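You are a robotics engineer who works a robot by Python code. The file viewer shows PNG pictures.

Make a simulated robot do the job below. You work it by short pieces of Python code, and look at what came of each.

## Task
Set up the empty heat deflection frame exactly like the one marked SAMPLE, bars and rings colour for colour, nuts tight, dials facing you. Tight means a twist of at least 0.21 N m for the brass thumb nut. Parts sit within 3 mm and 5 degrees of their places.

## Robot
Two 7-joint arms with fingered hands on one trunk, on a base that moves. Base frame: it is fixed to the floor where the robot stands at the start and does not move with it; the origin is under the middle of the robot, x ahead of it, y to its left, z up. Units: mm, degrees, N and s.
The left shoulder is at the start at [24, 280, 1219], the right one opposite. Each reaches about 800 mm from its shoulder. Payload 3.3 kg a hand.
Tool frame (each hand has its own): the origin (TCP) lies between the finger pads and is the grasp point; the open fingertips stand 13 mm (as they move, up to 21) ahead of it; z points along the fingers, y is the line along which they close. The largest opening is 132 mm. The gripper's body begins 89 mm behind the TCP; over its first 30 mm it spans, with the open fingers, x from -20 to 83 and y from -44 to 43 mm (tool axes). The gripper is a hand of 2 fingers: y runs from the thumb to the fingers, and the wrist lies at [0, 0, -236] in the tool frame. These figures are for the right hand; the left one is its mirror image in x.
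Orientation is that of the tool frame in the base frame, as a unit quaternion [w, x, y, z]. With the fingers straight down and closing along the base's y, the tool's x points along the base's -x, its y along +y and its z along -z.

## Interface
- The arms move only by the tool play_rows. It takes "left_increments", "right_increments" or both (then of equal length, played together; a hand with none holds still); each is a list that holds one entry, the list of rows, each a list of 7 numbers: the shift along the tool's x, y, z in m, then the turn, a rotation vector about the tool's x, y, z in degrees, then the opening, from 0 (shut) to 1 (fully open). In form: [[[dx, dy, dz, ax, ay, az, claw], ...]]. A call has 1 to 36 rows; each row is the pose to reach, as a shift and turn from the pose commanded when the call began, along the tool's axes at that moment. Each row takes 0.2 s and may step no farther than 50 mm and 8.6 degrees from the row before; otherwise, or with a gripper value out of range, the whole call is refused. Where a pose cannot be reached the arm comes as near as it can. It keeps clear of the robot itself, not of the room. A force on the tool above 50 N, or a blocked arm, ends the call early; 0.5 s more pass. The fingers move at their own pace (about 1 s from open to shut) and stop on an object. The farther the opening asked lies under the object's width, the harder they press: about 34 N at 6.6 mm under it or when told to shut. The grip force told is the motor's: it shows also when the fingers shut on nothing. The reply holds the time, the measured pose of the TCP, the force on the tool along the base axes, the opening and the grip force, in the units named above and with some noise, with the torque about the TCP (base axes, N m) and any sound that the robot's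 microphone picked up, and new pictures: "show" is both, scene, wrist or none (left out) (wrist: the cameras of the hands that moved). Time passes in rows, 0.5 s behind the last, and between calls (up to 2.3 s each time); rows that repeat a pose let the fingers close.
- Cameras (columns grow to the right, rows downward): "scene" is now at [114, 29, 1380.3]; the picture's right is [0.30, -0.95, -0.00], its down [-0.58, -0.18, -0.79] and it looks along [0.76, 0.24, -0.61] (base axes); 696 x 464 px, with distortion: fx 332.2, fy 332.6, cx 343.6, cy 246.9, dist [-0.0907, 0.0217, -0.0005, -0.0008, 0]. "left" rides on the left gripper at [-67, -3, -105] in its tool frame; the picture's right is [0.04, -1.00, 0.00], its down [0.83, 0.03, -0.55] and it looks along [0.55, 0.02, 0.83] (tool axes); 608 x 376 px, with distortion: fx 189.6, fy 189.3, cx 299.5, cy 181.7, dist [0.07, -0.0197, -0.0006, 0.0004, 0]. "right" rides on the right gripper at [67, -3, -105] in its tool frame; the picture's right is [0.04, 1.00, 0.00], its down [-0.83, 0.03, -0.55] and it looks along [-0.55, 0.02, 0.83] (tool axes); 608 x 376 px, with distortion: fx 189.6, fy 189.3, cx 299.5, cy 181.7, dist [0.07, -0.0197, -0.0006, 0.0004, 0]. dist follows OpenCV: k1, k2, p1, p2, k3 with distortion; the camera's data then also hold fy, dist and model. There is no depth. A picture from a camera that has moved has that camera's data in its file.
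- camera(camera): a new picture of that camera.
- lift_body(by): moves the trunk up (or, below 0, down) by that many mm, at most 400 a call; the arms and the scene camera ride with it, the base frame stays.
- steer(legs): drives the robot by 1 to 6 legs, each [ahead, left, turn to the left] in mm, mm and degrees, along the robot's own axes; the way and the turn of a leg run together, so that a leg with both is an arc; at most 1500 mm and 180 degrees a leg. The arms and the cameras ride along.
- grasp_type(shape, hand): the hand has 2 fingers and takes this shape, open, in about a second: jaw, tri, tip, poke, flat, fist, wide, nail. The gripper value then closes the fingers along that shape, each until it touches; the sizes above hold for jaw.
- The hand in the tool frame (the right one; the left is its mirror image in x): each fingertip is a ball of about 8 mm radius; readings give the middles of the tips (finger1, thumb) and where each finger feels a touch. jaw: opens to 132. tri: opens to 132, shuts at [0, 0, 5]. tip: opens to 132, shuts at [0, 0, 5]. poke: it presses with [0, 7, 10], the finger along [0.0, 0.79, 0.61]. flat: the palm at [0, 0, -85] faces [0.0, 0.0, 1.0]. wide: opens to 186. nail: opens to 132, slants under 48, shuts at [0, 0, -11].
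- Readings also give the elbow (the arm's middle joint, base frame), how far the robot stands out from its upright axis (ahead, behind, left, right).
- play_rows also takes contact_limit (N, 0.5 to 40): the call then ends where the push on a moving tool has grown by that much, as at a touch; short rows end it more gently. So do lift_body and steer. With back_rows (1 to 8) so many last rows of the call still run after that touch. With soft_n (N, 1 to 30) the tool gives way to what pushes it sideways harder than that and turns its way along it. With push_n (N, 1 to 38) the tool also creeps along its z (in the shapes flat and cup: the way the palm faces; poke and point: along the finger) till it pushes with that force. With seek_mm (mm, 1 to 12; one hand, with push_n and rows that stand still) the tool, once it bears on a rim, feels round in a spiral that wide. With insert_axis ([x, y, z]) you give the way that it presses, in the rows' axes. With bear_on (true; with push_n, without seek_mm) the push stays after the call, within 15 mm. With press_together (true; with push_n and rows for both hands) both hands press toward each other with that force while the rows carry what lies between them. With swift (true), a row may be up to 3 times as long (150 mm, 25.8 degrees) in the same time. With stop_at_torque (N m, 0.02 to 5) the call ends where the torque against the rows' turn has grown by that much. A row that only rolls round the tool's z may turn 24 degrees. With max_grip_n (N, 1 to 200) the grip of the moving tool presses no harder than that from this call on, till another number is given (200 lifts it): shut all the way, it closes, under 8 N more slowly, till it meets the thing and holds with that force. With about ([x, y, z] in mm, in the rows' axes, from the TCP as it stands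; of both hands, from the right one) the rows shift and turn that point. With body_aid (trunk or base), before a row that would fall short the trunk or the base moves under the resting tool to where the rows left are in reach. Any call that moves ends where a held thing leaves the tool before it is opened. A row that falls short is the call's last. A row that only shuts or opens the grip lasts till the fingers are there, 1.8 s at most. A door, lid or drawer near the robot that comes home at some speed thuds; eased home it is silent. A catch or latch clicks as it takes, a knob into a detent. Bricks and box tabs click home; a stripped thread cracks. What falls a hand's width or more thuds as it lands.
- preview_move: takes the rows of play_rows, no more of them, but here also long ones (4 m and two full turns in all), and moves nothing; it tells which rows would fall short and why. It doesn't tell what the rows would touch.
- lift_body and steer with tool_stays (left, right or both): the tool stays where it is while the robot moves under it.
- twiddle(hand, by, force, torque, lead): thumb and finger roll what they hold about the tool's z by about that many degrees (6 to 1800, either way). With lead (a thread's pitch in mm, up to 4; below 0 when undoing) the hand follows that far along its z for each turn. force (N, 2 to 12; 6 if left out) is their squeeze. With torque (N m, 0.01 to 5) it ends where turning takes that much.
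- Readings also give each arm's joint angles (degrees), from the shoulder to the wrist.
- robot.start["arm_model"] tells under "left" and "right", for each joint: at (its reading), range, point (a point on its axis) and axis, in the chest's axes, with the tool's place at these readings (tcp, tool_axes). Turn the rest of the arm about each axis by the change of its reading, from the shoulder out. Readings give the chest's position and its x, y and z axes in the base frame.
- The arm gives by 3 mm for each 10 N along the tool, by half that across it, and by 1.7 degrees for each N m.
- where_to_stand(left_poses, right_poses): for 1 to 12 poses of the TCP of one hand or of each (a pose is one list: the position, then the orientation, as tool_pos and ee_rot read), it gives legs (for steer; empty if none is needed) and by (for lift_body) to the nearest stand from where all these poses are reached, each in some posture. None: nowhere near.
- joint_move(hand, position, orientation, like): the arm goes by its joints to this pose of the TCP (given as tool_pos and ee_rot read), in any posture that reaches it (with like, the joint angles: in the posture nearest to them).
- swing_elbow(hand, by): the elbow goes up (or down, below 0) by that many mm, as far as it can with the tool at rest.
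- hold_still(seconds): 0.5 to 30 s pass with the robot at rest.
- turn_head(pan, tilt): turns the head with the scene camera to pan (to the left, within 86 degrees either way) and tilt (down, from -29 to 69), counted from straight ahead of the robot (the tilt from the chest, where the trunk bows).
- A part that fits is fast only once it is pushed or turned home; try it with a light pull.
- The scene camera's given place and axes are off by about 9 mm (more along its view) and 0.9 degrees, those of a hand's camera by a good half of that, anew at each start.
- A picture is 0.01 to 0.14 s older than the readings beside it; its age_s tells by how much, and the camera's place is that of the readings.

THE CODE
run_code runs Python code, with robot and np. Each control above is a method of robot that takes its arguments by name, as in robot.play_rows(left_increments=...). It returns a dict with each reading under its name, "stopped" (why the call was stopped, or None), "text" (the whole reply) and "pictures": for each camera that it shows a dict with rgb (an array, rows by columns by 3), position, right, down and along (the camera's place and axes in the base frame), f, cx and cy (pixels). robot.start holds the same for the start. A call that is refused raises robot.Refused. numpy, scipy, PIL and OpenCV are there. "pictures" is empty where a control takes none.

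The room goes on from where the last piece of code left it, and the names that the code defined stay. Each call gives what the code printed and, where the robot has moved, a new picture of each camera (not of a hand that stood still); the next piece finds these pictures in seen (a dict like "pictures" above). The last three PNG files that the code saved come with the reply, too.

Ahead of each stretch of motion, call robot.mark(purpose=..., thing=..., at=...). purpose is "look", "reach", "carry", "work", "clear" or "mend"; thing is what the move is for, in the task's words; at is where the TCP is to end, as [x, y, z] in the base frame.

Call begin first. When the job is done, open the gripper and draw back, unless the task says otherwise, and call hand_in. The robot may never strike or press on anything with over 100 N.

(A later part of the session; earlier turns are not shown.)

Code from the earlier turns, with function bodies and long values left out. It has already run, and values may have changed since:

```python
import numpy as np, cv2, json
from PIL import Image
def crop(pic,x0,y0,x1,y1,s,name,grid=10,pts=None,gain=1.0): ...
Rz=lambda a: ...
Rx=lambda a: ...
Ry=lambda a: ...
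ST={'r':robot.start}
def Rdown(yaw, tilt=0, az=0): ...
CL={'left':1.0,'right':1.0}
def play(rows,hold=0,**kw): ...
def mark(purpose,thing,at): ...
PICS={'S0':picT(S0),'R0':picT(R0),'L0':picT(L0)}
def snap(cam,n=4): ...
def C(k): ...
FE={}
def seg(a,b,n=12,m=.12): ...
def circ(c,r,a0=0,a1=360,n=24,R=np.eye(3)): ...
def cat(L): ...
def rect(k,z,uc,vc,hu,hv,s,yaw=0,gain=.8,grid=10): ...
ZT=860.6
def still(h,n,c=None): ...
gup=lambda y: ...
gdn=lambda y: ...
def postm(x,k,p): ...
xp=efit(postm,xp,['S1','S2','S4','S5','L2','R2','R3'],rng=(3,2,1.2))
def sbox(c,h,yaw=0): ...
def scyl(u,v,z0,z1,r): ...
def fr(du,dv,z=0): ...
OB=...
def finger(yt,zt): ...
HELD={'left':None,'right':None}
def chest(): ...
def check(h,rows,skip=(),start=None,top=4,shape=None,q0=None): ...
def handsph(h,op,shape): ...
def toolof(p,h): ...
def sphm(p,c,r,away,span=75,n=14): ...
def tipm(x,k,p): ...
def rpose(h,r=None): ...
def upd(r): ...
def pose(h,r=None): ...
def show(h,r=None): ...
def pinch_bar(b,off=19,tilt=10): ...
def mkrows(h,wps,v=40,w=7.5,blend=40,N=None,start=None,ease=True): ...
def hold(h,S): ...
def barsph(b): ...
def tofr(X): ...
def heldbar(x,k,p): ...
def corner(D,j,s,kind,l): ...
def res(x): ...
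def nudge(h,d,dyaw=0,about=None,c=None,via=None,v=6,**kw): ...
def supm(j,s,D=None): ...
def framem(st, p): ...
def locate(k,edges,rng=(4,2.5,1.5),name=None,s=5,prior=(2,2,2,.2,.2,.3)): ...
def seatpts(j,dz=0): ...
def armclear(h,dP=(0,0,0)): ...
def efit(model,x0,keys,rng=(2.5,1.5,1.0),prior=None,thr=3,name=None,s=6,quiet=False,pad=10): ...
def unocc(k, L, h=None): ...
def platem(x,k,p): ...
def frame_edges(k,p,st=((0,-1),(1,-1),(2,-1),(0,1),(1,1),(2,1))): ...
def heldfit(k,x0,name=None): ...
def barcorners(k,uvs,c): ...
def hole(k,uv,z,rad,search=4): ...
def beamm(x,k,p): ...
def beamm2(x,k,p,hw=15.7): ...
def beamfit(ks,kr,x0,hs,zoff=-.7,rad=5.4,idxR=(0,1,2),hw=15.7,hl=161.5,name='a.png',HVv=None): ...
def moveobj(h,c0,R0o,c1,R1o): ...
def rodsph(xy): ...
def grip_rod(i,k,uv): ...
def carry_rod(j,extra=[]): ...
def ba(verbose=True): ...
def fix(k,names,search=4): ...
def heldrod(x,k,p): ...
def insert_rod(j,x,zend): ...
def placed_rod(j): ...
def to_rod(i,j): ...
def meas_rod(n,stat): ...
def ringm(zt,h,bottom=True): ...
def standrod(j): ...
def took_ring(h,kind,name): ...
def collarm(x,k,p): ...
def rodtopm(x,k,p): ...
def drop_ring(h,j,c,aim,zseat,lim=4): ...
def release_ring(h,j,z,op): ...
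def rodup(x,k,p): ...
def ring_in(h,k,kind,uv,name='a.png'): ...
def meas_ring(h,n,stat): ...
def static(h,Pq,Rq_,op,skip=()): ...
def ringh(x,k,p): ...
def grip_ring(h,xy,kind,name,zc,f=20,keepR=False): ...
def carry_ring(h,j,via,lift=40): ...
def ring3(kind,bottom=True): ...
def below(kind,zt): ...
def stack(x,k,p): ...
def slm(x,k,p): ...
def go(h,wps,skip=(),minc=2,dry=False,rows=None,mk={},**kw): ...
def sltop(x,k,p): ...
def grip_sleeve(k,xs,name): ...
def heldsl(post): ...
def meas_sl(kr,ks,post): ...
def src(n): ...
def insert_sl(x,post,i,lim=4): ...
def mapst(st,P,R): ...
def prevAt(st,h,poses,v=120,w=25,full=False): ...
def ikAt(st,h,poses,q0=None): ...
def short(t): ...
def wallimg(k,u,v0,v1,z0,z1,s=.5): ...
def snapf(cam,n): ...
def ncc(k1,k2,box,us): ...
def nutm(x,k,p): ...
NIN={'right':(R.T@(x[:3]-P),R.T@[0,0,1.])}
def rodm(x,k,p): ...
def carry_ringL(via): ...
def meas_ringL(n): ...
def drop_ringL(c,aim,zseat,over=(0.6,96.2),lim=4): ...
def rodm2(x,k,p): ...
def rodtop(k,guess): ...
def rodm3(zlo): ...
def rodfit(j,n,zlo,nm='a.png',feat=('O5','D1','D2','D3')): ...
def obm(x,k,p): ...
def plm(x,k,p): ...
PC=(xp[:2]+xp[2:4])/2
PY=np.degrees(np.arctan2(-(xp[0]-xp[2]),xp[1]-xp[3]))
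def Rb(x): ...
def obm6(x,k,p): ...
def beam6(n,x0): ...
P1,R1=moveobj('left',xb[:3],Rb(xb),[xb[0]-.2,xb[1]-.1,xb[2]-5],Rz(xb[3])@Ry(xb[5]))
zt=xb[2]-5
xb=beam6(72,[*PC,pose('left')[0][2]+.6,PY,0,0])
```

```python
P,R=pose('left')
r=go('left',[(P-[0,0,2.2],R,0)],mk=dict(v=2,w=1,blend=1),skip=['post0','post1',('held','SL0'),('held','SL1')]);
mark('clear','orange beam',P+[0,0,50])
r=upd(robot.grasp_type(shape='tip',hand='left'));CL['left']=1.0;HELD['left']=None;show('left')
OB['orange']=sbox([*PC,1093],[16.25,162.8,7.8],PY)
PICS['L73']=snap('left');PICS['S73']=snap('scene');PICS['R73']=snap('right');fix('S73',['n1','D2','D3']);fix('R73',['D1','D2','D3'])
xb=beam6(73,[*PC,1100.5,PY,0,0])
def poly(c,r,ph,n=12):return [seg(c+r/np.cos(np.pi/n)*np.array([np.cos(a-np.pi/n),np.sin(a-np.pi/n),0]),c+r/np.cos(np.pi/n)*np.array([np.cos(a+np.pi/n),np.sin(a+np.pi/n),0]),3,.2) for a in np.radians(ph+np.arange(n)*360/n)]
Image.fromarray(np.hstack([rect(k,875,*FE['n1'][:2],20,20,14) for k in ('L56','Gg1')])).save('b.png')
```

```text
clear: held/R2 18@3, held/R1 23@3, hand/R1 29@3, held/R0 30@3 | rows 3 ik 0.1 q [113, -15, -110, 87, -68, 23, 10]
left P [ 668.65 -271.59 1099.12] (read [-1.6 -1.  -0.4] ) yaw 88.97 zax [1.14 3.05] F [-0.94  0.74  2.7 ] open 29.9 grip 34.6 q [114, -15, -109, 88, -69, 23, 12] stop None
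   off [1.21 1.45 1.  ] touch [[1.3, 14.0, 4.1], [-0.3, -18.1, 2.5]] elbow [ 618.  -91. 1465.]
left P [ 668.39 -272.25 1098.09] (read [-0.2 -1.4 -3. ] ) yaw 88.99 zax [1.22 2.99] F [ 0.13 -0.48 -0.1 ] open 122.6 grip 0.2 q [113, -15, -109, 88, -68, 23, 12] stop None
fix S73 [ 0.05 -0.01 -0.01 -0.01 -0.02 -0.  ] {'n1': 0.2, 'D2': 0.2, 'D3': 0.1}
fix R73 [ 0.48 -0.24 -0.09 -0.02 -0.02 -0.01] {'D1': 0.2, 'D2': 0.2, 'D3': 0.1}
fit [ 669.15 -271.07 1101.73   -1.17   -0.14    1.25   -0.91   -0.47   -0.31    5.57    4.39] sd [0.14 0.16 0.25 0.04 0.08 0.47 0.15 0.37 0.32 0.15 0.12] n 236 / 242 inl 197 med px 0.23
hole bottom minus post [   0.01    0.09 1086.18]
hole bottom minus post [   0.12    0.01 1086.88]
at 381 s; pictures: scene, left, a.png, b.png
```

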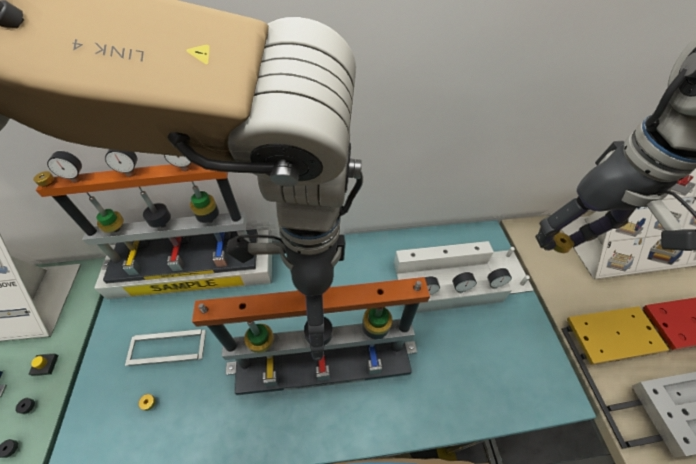

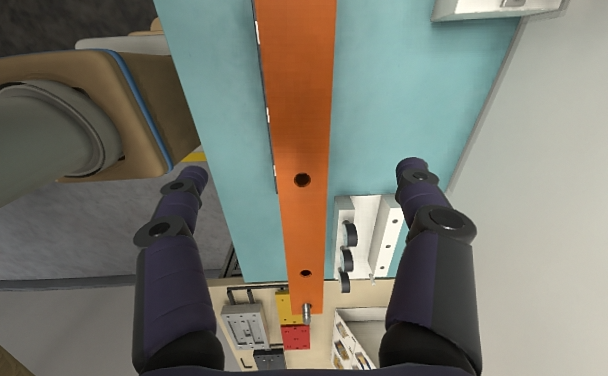

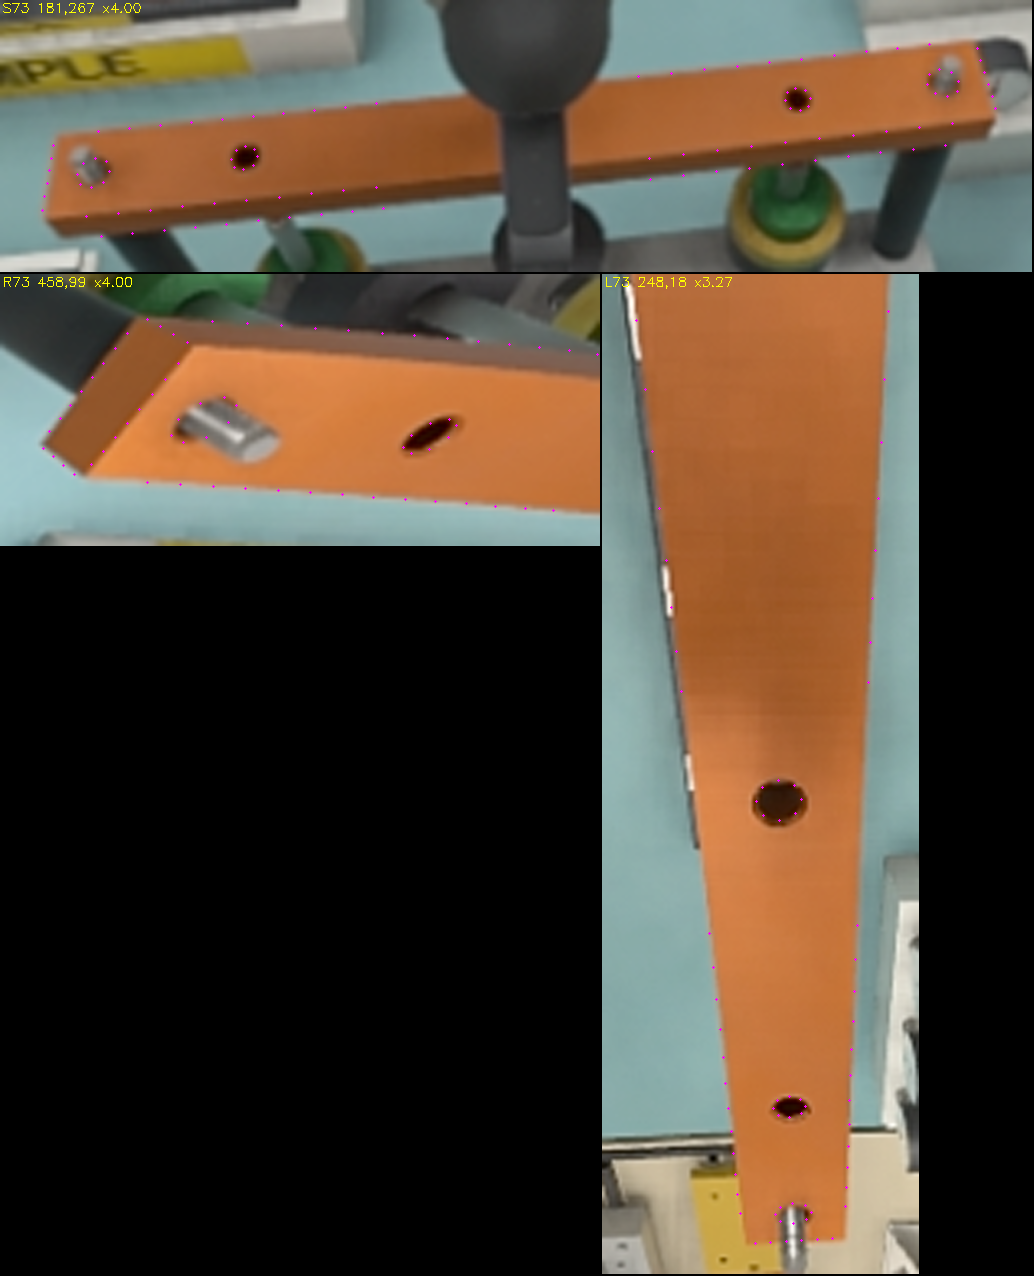

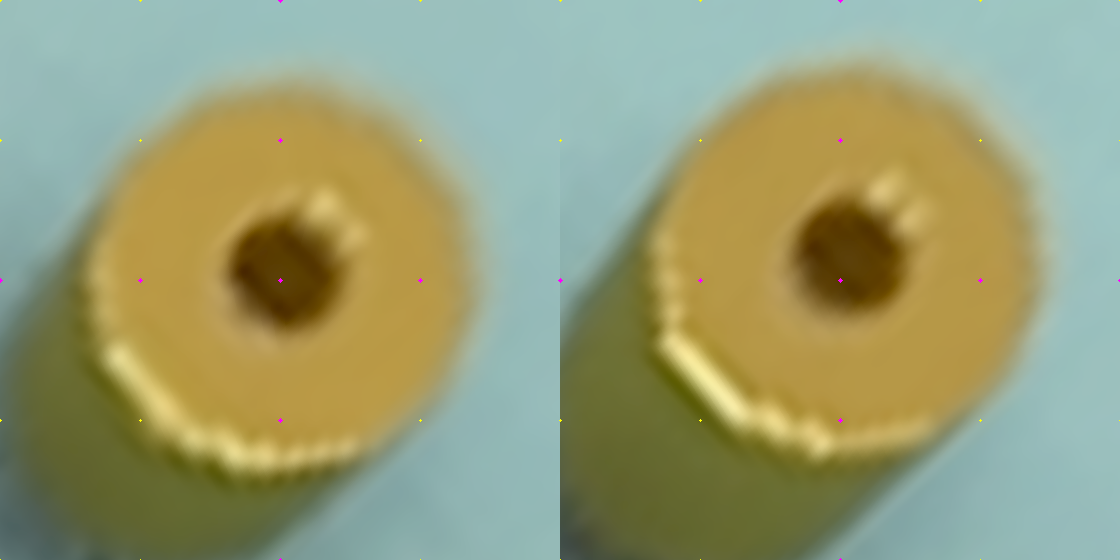

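```python
P,R=pose('left');RN=Rdown(131);Ph=np.r_[FE['n1'][:2],905.]
mark('reach','brass thumb nut',Ph-[0,0,30])
wp=[(P+[0,0,45],R,.85,25),(np.array([655,-130,1150.]),Rdown(100),70/132,45),(np.array([630,30,1040.]),Rdown(125),46/132,45),(Ph,RN,42/132,25)]
r=go('left',wp,mk=dict(blend=30),skip=['n1'],hold=1)
PICS['L74']=snap('left');PICS['S74']=snap('scene');PICS['R74']=snap('right');fix('S74',['D2','D3']);fix('R74',['D1','D2','D3'])
x=efit(nutm,[*FE['n1'][:2],874.8,13.7,4.25,10],['L74'],rng=(3,2,1),prior=[5,5,.3,.3,.3,1],name='a.png',s=12)
Image.fromarray(rect('L74',874.8,*x[:2],20,20,14)).save('b.png')
```

```text
clear: hand/orange 21@7, hand/post0 22@7, hand/table 31@17, hand/white 36@17 | rows 17 ik 0.0 q [85, 49, -126, 112, -53, -17, 10]
left P [620.82  56.75 904.79] (read [ 1.   0.2 -0.5] ) yaw 131.33 zax [-0.33  0.04] F [ 0.32  0.89 -0.6 ] open 42.3 grip 0.0 q [84, 49, -124, 114, -55, -18, 11] stop None
   off [-2.18 -1.54 -0.21] touch None elbow [ 565.  211. 1324.]
fix S74 [-0.    0.03 -0.02  0.02  0.01  0.01] {'D2': 0.2, 'D3': 0.0}
fix R74 [-0.86 -0.82 -0.56 -0.05  0.06 -0.02] {'D1': 0.1, 'D2': 0.1, 'D3': 0.1}
fit [624.04  56.82 874.79  13.43   4.45  10.47] sd [0.14 0.16 0.3  0.1  0.11 0.56] n 54 / 54 inl 54 med px 0.15
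at 385 s; pictures: scene, left, a.png, b.png
```

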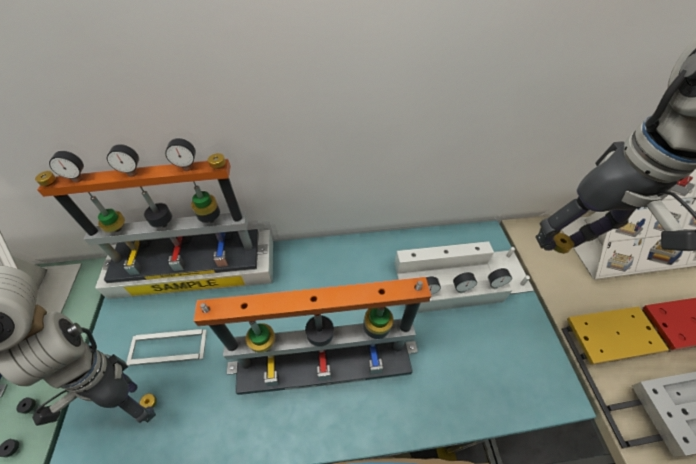

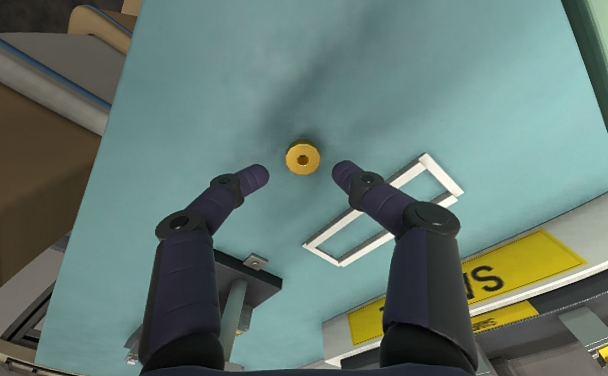

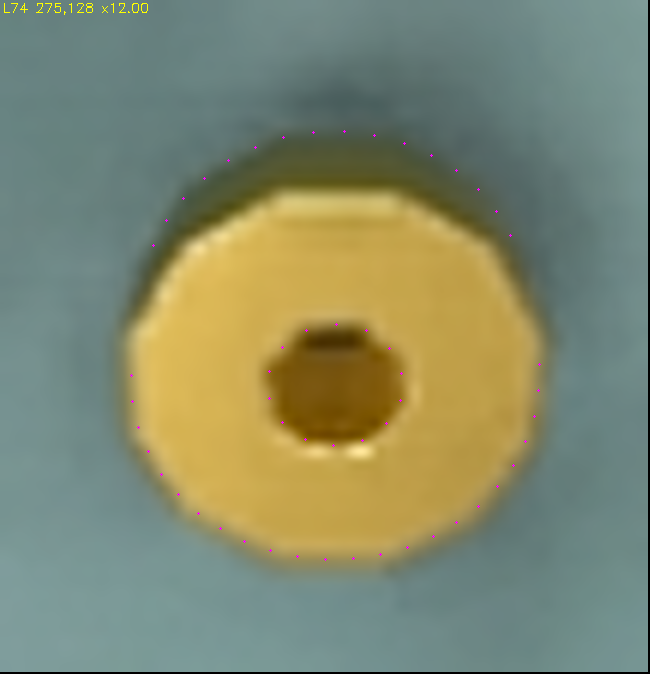

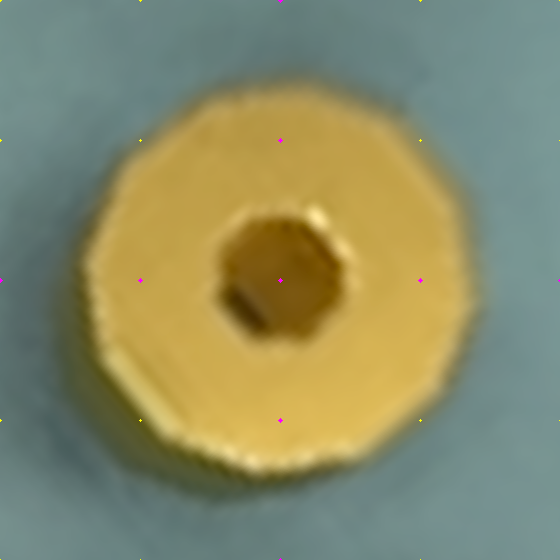

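```python
xy=x[:2]+[-.3,.4];Pg=np.r_[xy,ZT+9.9+4.8]
r=go('left',[(Pg+[0,0,14],RN,40/132),(Pg,RN,40/132)],mk=dict(v=11,w=3,blend=4),skip=['n1','table'])
r=play(still('left',2,0),max_grip_n=12);print(r.get('left_touch'),r['left_fingertips'])
PICS['L75']=snap('left');P,R=pose('left')
x=efit(nutm,[*xy,875,13.7,4.25,10],['L75'],rng=(3,2,1),prior=[5,5,3,.1,.3,1],name='a.png',s=12);print(R.T@(x[:3]-P))
```

```text
clear: hand/white 19@4, hand/orange 115@4, arm/orange 119@4, hand/SL0 126@4 | rows 4 ik 0.2 q [79, 47, -125, 107, -50, -19, 7]
left P [623.05  58.83 876.  ] (read [ 1.5 -1.  -0.2] ) yaw 130.72 zax [-0.01  0.07] F [0.25 0.31 0.2 ] open 39.4 grip 0.1 q [79, 47, -125, 108, -50, -20, 7] stop None
   off [-0.69  1.61  0.7 ] touch None elbow [ 568.  207. 1308.]
left P [623.36  58.74 876.2 ] (read [ 1.4 -1.  -0.2] ) yaw 130.76 zax [0.09 0.03] F [ 0.09  1.08 -0.2 ] open 23.9 grip 11.9 q [79, 47, -125, 108, -50, -20, 7] stop None
[[1.2, 11.9, 5.3], [-1.3, -12.8, 4.3]] [[0.5, 19.3, 5.1], [-0.1, -19.0, 4.7]]
fit [624.32  57.99 874.84  13.69   4.55  10.07] sd [0.43 0.54 1.   0.1  0.1  0.52] n 54 / 54 inl 51 med px 0.18
[ 1.2  -0.24  1.36]
at 388 s; pictures: scene, left, a.png
```

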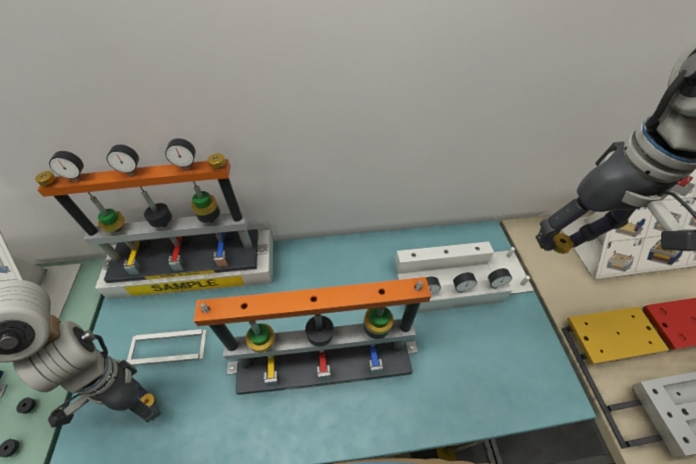

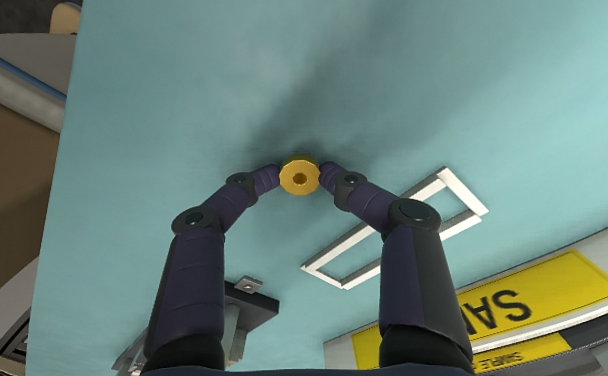

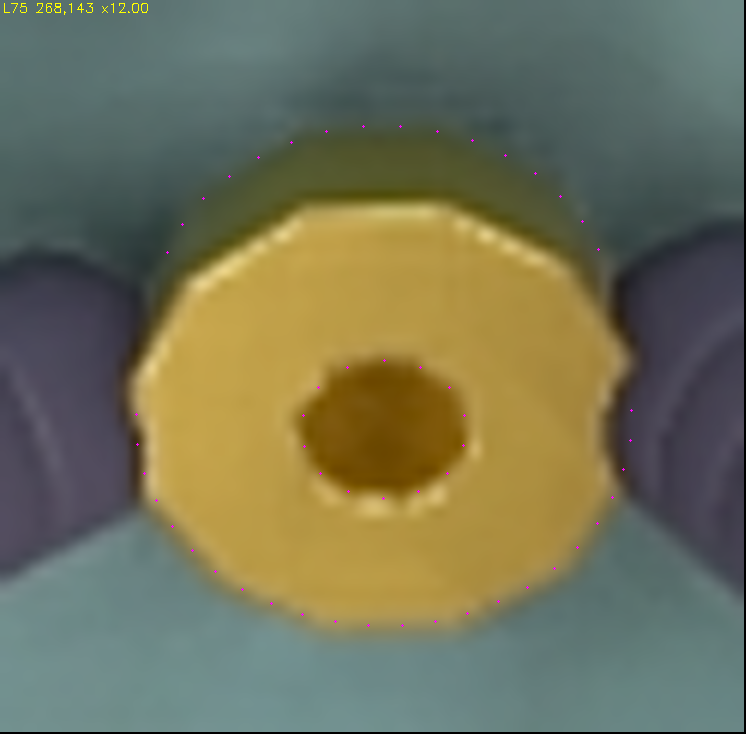

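```python
P,R=pose('left');OB.pop('n1');hold('left',[[*(x[:2]+9*np.array([np.cos(a),np.sin(a)])),870,5.5] for a in np.linspace(0,6.28,9)]+[[*x[:2],865,5]])
NIN['left']=(R.T@(x[:3]-P),R.T@[0,0,1.]);Ph=np.r_[xp[:2],1115.5+10+14.2]-RN@NIN['left'][0]
mark('carry','brass thumb nut',Ph-[0,0,11])
r=go('left',[(P+[0,0,25],RN,0,12),(np.array([640,10,1090.]),RN,0,45),(Ph+[-8,35,22],RN,0,35),(Ph,RN,0,12)],mk=dict(blend=25),skip=['table'],hold=1)
PICS['L76']=snap('left');PICS['S76']=snap('scene');PICS['R76']=snap('right');fix('S76',['D2','D3']);print([l for l in r['text'].split('\n') if 'allow' in l])
crop(PICS['L76'],230,90,380,230,8,'a.png');crop(PICS['S76'],170,270,260,340,12,'b.png')
```

```text
clear: held/post0 10@17, hand/post0 18@17, held/orange 24@17, hand/white 25@1 | rows 17 ik 0.2 q [115, 18, -103, 114, -76, 20, 46]
left P [ 671.07 -123.9  1140.76] (read [-0.2  0.5 -1.3] ) yaw 131.24 zax [0.19 0.05] F [-0.12 -0.8  -1.6 ] open 23.9 grip 11.9 q [121, 17, -111, 116, -67, 22, 49] stop None
   off [ 0.22 -0.58 -0.3 ] touch [[0.1, 13.7, 4.9], [-1.6, -13.0, 3.2]] elbow [ 608.   68. 1507.]
fix S76 [-0.    0.02 -0.01  0.01  0.    0.  ] {'D2': 0.2, 'D3': 0.1}
["left joints allow a turn about the tool's z of: [230.0, -120.0]"]
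at 392 s; pictures: scene, left, a.png, b.png
```

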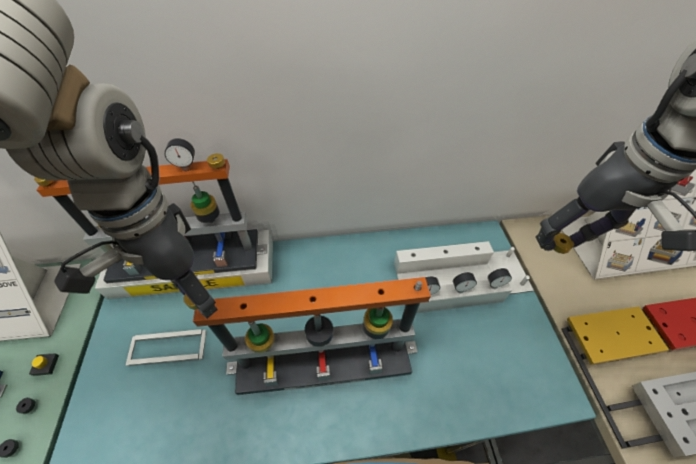

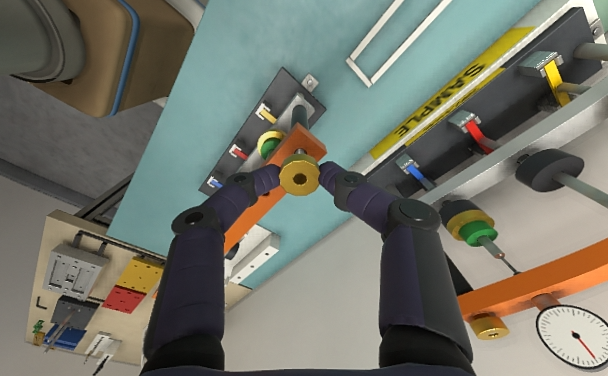

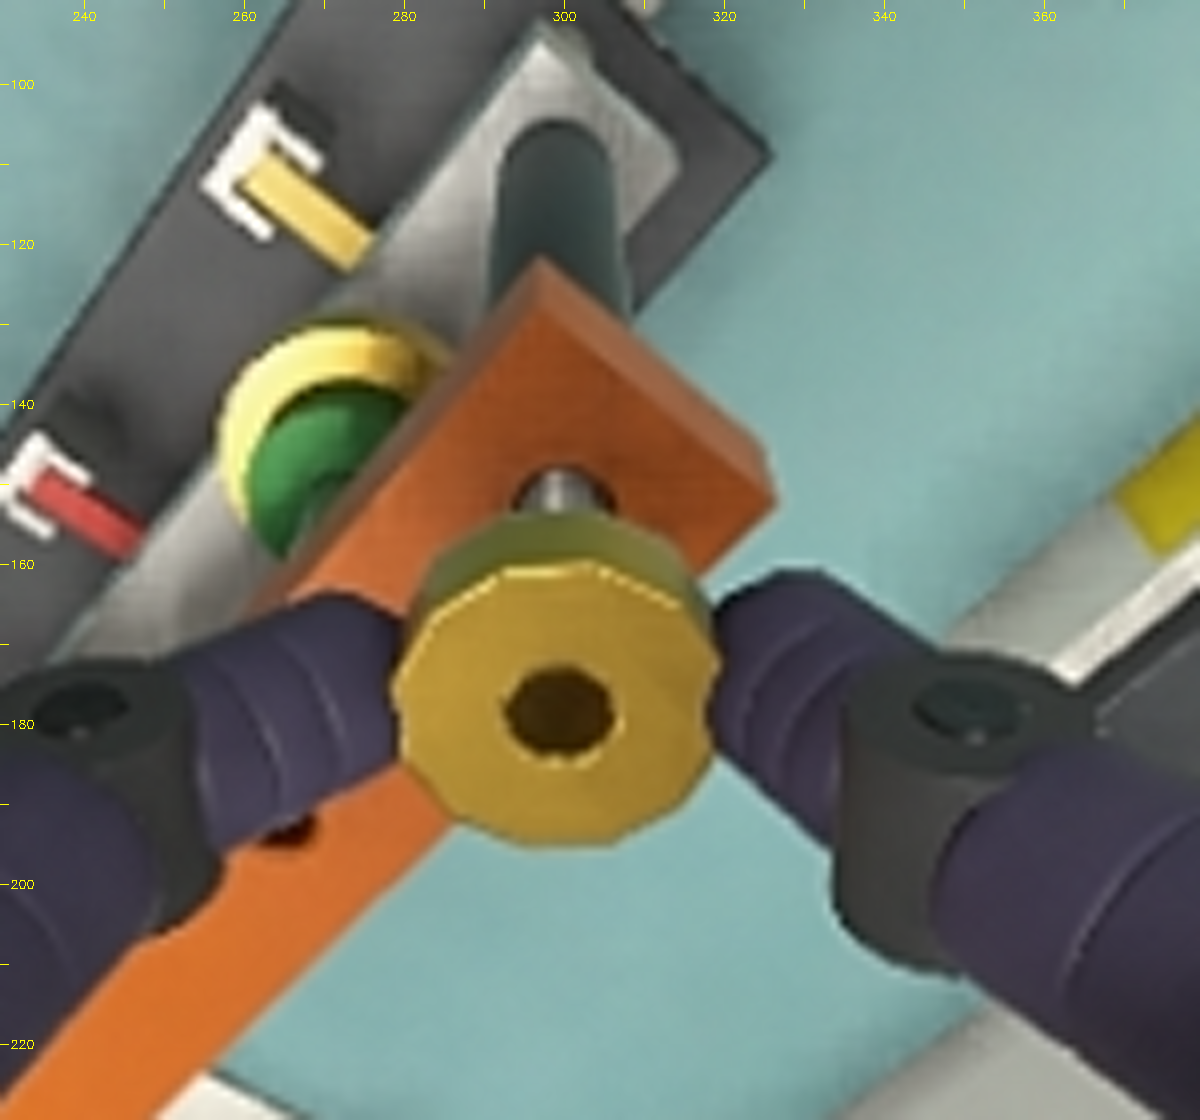

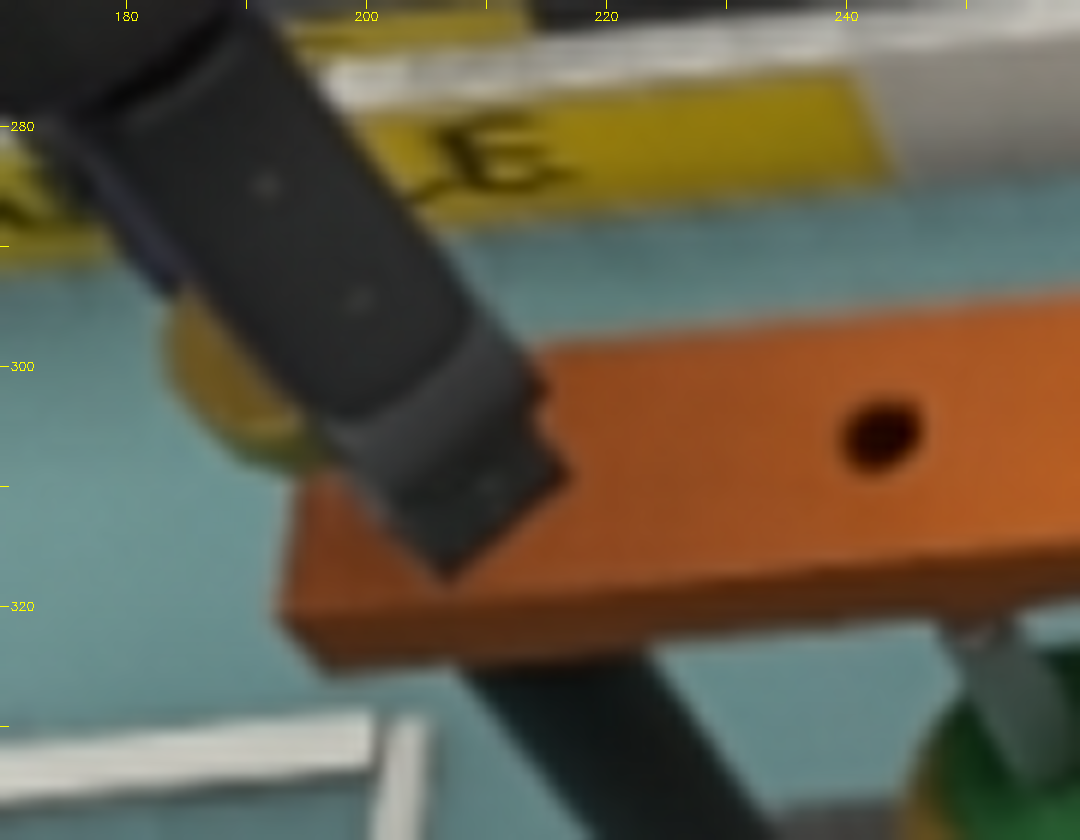

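```python
xb=efit(lambda x,k,p:obm6([*x[:5],0,0,0,0,5.5,4.4],k,p)[:8 if k[0]=='S' else 6]+obm6([*x[:5],0,0,0,0,5.5,4.4],k,p)[(9 if k[0]=='S' else 6):(11 if k[0]=='S' else 7)],[*PC,1101.7,PY,0],['S74','R73'],rng=(2,1.2),name='c.png',s=4);XB=np.r_[xb,0]
def beamend(p,i,hid=None):
    c=XB[:3];Q=Rb(XB);hw,hl,T=16.25,162.76,15.2;s=1 if i==0 else -1;f=lambda a,b,z=0:c+Q@[a,s*b,z];cam=Q.T@(p['position']-c)
    L=[seg(f(a,hl),f(a,hl-75),15,.03) for a in (hw,-hw)]+[seg(f(-hw,hl),f(hw,hl),8)]
    if abs(cam[0])>hw+8:a=hw*np.sign(cam[0]);L+=[seg(f(a,hl,-T),f(a,hl-75,-T),15,.03)]
    if s*cam[1]>hl+8:L+=[seg(f(-hw,hl,-T),f(hw,hl,-T),8)]
    return L
def occl(p,X,h,extra=()):
    P,R=pose(h);S=handsph(h,ST['r'][h+'_opening'],'jaw')[:36];Cn=np.r_[S[:,:3]@R.T+P,np.array([e[:3] for e in extra]).reshape(-1,3)];rr=np.r_[S[:,3]+1.5,[e[3] for e in extra]]
    o=p['position'];d=X-o;n=np.linalg.norm(d,axis=1);d=d/n[:,None];t=(Cn-o)@d.T;dist=np.linalg.norm((Cn-o)[:,None]-t[...,None]*d[None],axis=2)
    return ((dist<rr[:,None])&(t<n[None]+2)).any(0)
def meas_nut(h,n,i):
    kh,ks=h[0].upper()+str(n),'S%d'%n;P,R=pose(h);c0=P+R@NIN[h][0];post=xp[2*i:2*i+2];masks={}
    def m(x,k,p):
        c=np.array(x[:3]);az=np.degrees(np.arctan2(*(p['position']-c)[1::-1]))
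        N=cat([circ(c,13.7,az+85,az+275,24),circ(c-[0,0,10.2],13.7,az-75,az+75,18)]+([circ(c,4.4,n=12),circ(c,13.3,az-45,az+45,0)] if k!=ks else []))
        if k==ks:X,T=N;key=(k,);ex=[]
        else:
            azp=np.degrees(np.arctan2(*(p['position'][:2]-post)[::-1]))
            B=cat(beamend(p,i)+[circ((*post,971.3),9.8,azp-80,azp+80,8),circ((*post,XB[2]),5.6,azp-70,azp+70,8)])
            X,T=np.r_[N[0],B[0]]-x[3:6],np.r_[N[1],B[1]]
        if k not in masks:
            masks[k]=~occl(p,X,h)
            if k!=ks:masks[k][len(N[0]):]&=~occl(p,X[len(N[0]):],h,[[*(c0-[0,0,5]),14.5]])
        return [(X[masks[k]],T[masks[k]])]
    x=efit(m,[*c0,0,0,0],[kh,ks],rng=(3,2,1.2),prior=[3,3,2,1.2,1.2,1.2],name='a.png',s=6)
    print('nut minus post',x[:2]-post,'top z',x[2],'in hand',R.T@(x[:3]-x[3:6]-P));return x
x=meas_nut('left',76,0)
```

```text
fit [ 669.85 -270.76 1100.69   -1.58   -0.47] sd [0.19 0.16 0.33 0.07 0.11] n 145 / 148 inl 134 med px 0.17
fit [ 672.63 -122.72 1139.41    0.95    1.42   -1.62] sd [0.16 0.16 0.46 0.16 0.17 0.59] n 108 / 111 inl 97 med px 0.22
nut minus post [0.81 1.35] top z 1139.4114875489925 in hand [ 0.58 -0.31 -0.27]
at 392 s; pictures: c.png, a.png
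```

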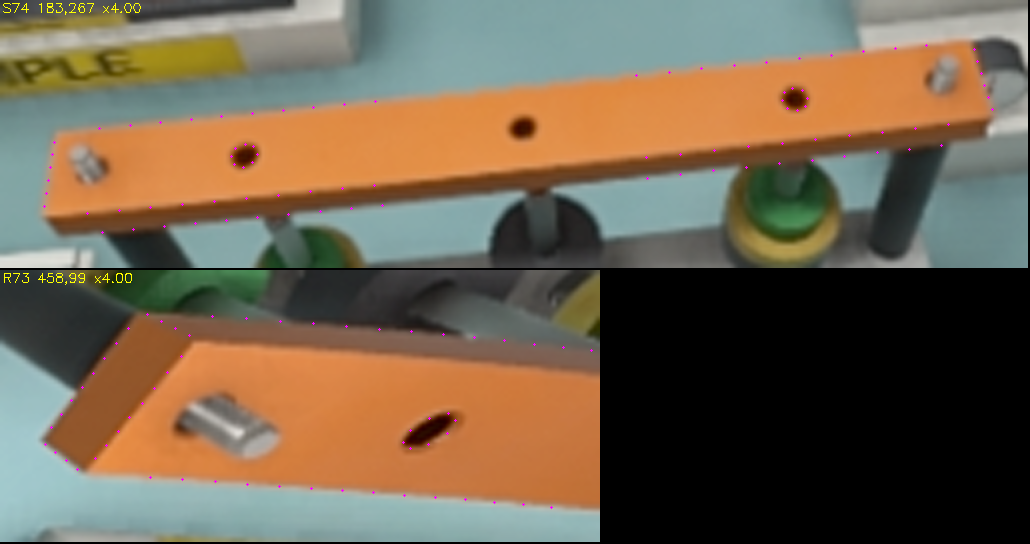

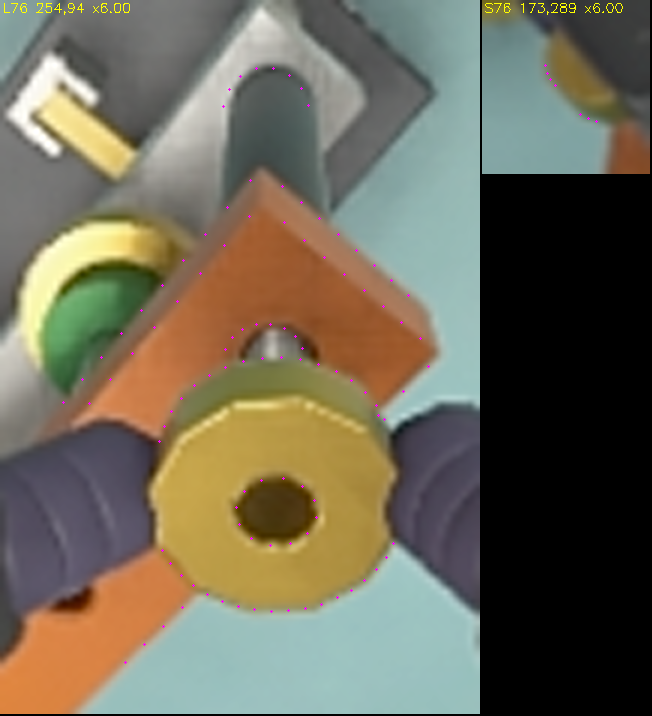

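```python
XB=np.array([*PC,1101.3,PY,0,0]);XB[:2]+=[.15,.05]
x=meas_nut('left',76,0)
```

```text
fit [ 671.16 -123.56 1139.97   -0.74    0.83   -0.61] sd [0.16 0.16 0.46 0.16 0.17 0.59] n 112 / 112 inl 100 med px 0.23
nut minus post [-0.66  0.51] top z 1139.9673133971735 in hand [ 0.91 -0.31  0.18]
at 392 s; pictures: a.png
```

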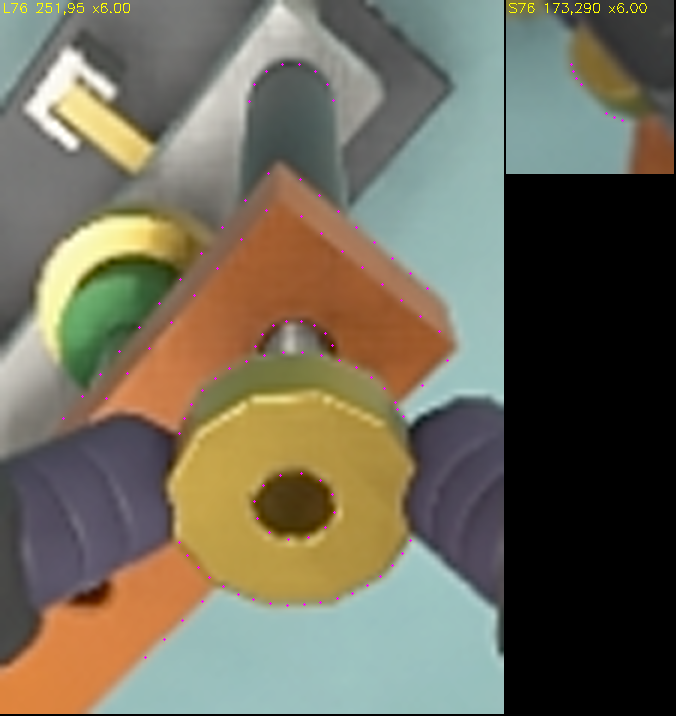

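```python
P,R=pose('left');d=np.r_[xp[:2]-x[:2],0];zb=x[2]-14.2
r=go('left',[(P+d+[0,0,1119-zb],R,0,3),(P+d+[0,0,1109-zb],R,0,1.6)],mk=dict(w=1,blend=1),skip=['post0'],contact_limit=2.5)
PICS['L77']=snap('left');PICS['S77']=snap('scene');fix('S77',['D2','D3']);x=meas_nut('left',77,0);print(r['text'].split('\n')[-3:])
```

```text
clear: held/orange 7@10, hand/orange 10@10, held/SL0 23@10, hand/SL0 28@10 | rows 10 ik 0.1 q [119, 16, -113, 115, -66, 19, 48]
left P [ 670.68 -124.41 1123.93] (read [-0.6 -0.3 -1.4] ) yaw 131.31 zax [0.09 0.11] F [0.93 0.54 0.2 ] open 23.9 grip 11.7 q [119, 17, -112, 116, -66, 19, 49] stop None
   off [-1.04  0.01 -0.06] touch [[0.8, 13.0, 4.2], [-1.1, -13.4, 4.3]] elbow [ 617.   66. 1495.]
fix S77 [-0.    0.01 -0.01  0.01  0.    0.  ] {'D2': 0.1, 'D3': 0.1}
fit [ 670.89 -124.03 1123.39   -0.45    0.62   -0.58] sd [0.17 0.17 0.46 0.17 0.17 0.54] n 98 / 98 inl 87 med px 0.19
nut minus post [-0.93  0.04] top z 1123.3858708792452 in hand [ 0.62 -0.34 -0.04]
['chest position: [441.7, -1.5, 1363.7]', 'chest axes: [[0.7839, 0.6208, -0.0055], [-0.6208, 0.7839, 0.001], [0.0049, 0.0026, 1.0]]', 'head pan, tilt: [-8.1, 51.9]']
at 394 s; pictures: scene, left, a.png
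```

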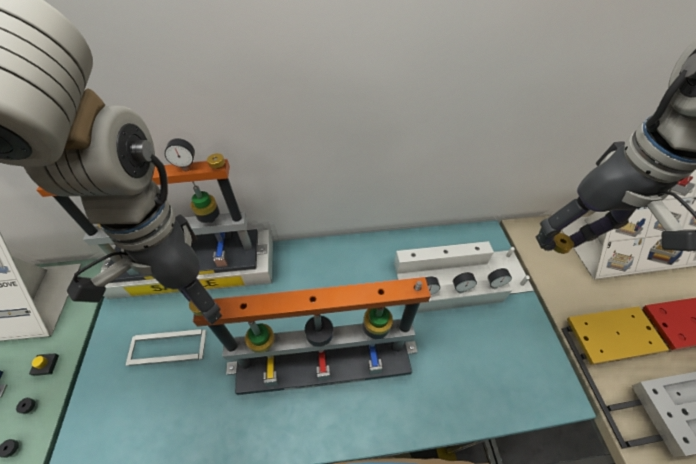

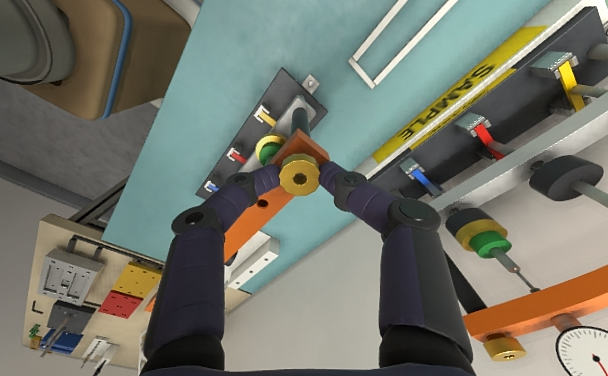

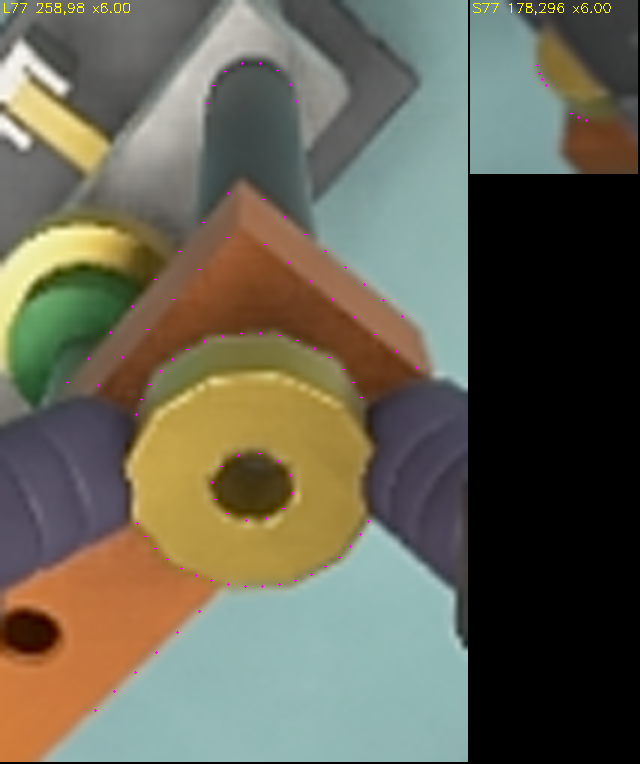

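```python
P,R=pose('left');zb=x[2]-14.2
r=go('left',[(P+[.6,0,1101-zb],R,0,1.6)],mk=dict(w=1,blend=1),skip=['post0','orange'],contact_limit=2.5)
PICS['L78']=snap('left');PICS['S78']=snap('scene');fix('S78',['D2','D3']);x=meas_nut('left',78,0);print(r['text'].split('\n')[-2:])
```

```text
clear: held/SL0 15@7, hand/SL0 20@7, hand/R0 55@7, held/R0 57@7 | rows 7 ik 0.1 q [118, 16, -113, 115, -66, 18, 48]
left P [ 671.18 -124.62 1120.19] (read [-0.5 -0.8 -0.1] ) yaw 131.21 zax [0.18 0.01] F [ 1.33 -0.41  0.7 ] open 23.9 grip 12.6 q [119, 17, -112, 116, -66, 18, 49] stop stopped in row 5 (left hand): the force on the tool changed by as much as was asked; the commanded pose now lies on the row's line, as far along as the tool got
   off [-0.1  -0.21  4.44] touch [[1.0, 12.6, 3.7], [-1.0, -13.1, 4.4]] elbow [ 619.   65. 1493.]
fix S78 [-0.    0.02 -0.01  0.01  0.    0.  ] {'D2': 0.2, 'D3': 0.0}
fit [ 671.8  -124.04 1119.96   -0.36    0.89   -0.29] sd [0.17 0.16 0.44 0.18 0.17 0.54] n 95 / 96 inl 89 med px 0.18
nut minus post [-0.02  0.03] top z 1119.962646067392 in hand [ 0.88 -0.53 -0.06]
['head pan, tilt: [-8.1, 51.9]', "stopped in row 5 (left hand): the force on the tool changed by as much as was asked; the commanded pose now lies on the row's line, as far along as the tool got"]
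at 396 s; pictures: scene, left, a.png
```

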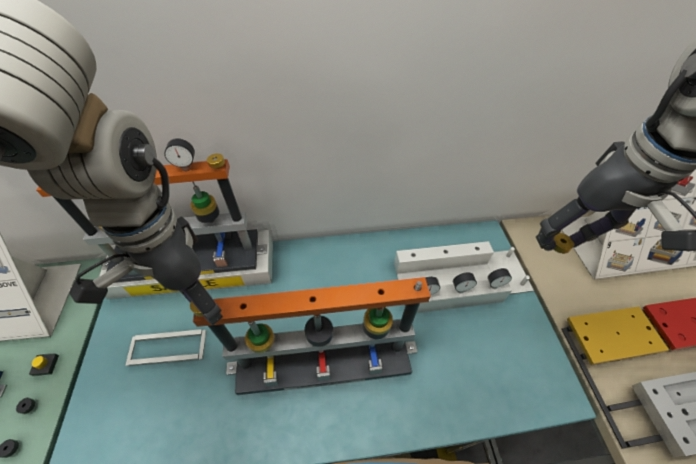

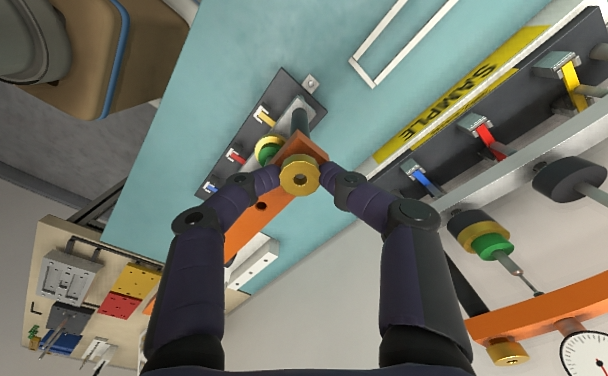

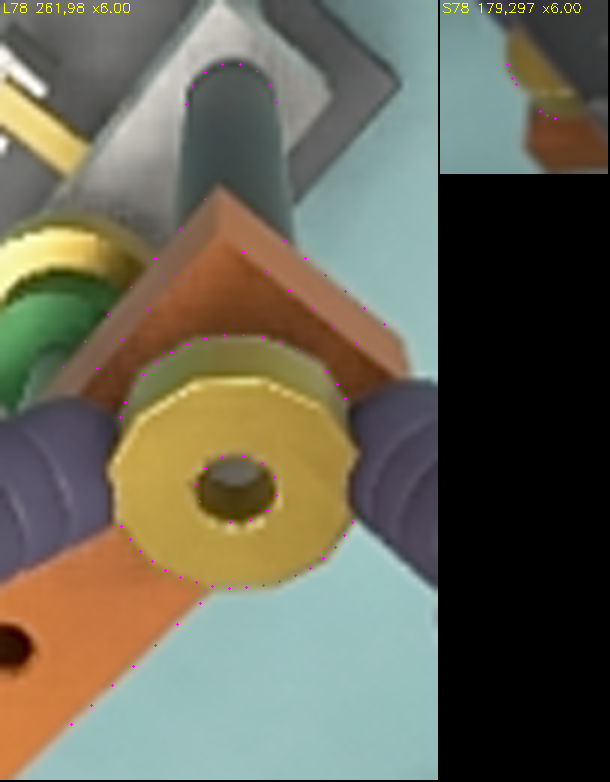

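```python
mark('work','brass thumb nut',pose('left')[0]-[0,0,4.5])
t0=ST['r']['time'];r=upd(robot.twiddle(hand='left',by=720,force=8,torque=0.27,lead=1.25));print(r['text']);show('left');CL['left']=r['left_opening']/132
```

```text
time: 435.6
left_tool_pos: [603.8, 317.1, 1117.0]
left_ee_rot: [-0.005, 0.1, 0.995, 0.0]
left_contact_force: [-0.3, -0.4, -0.2]
left_mean force: [0.0, 0.09, -0.25]
left_torque: [0.0, 0.01, 0.01]
left_opening: 32.6
left_finger_force: 0.1
left_shape: tip
left_fingertips: [[0.5, 23.8, 5.5], [-0.1, -24.6, 5.2]]
left_joint angles: [107.0, 18.6, -97.2, 113.7, -82.3, 14.2, -134.9]
left_elbow: [450.7, 451.3, 1445.4]
right_tool_pos: [897.6, -65.1, 1174.9]
right_ee_rot: [0.067, -0.328, 0.942, 0.021]
right_contact_force: [0.0, -0.3, -0.5]
right_mean force: [0.02, 0.1, -0.68]
right_torque: [0.01, 0.01, -0.02]
right_opening: 21.8
right_finger_force: 11.9
right_shape: tip
right_fingertips: [[-0.2, 19.2, 5.3], [0.2, -18.1, 4.8]]
right_touch: [[0.0, 14.7, 5.0], [-0.8, -12.0, 3.7]]
right_joint angles: [138.4, 53.8, -121.6, 132.7, -76.3, 17.9, 74.5]
right_elbow: [871.7, -296.0, 1499.0]
trunk travel left (down, up): [-646.0, 115.0]
robot x, y, heading: [436.4, -6.7, 38.4]
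stands out: [396.0, 282.0, 399.0, 572.0]
chest position: [441.7, -1.5, 1363.4]
chest axes: [[0.7839, 0.6208, -0.0055], [-0.6209, 0.7839, 0.001], [0.005, 0.0026, 1.0]]
head pan, tilt: [-8.1, 51.9]
fingers rolled: 720.0
strokes: 5
left P [ 669.29 -124.95 1119.27] (read [ 1.3  0.8 -2.3] ) yaw -49.8 zax [-0.39  0.36] F [-0.48 -0.13 -0.2 ] open 32.6 grip 0.1 q [107, 19, -97, 114, -82, 14, -135] stop None
at 436 s; pictures: scene, left
```

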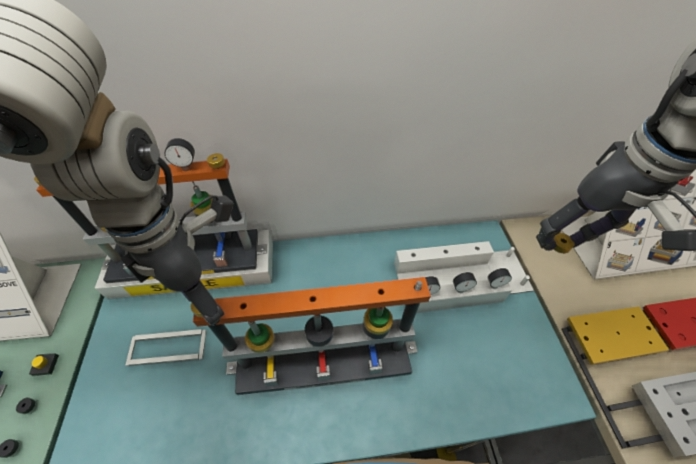

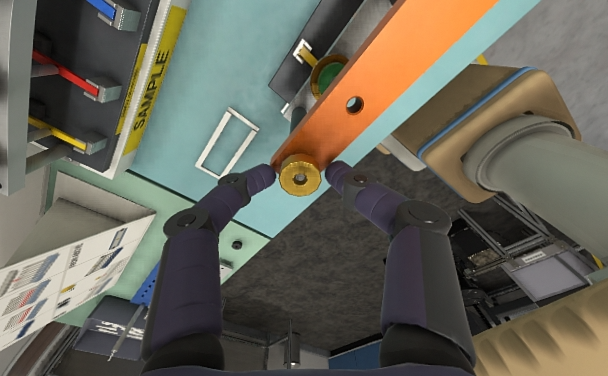

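```python
PICS['L79']=snap('left');PICS['S79']=snap('scene');PICS['R79']=snap('right');fix('S79',['D2','D3']);x=meas_nut('left',79,0)
Image.fromarray(np.hstack([cv2.resize(PICS[k]['rgb'][145:205,268:330],None,fx=10,fy=10,interpolation=cv2.INTER_CUBIC) for k in ('L78','L79')])).save('b.png')
Image.fromarray(np.hstack([cv2.resize(PICS[k]['rgb'][140:200,266:328],None,fx=8,fy=8,interpolation=cv2.INTER_CUBIC) for k in ('R51','R52','R79')])).save('c.png')
```

```text
fix S79 [-0.    0.01 -0.01  0.01  0.    0.  ] {'D2': 0.2, 'D3': 0.1}
fit [ 668.96 -126.45 1122.63   -0.27   -0.98    1.03] sd [0.16 0.22 0.56 0.15 0.31 0.67] n 91 / 111 inl 82 med px 0.2
nut minus post [-2.86 -2.39] top z 1122.625934098756 in hand [-0.34 -0.39 -2.33]
at 436 s; pictures: a.png, b.png, c.png
```

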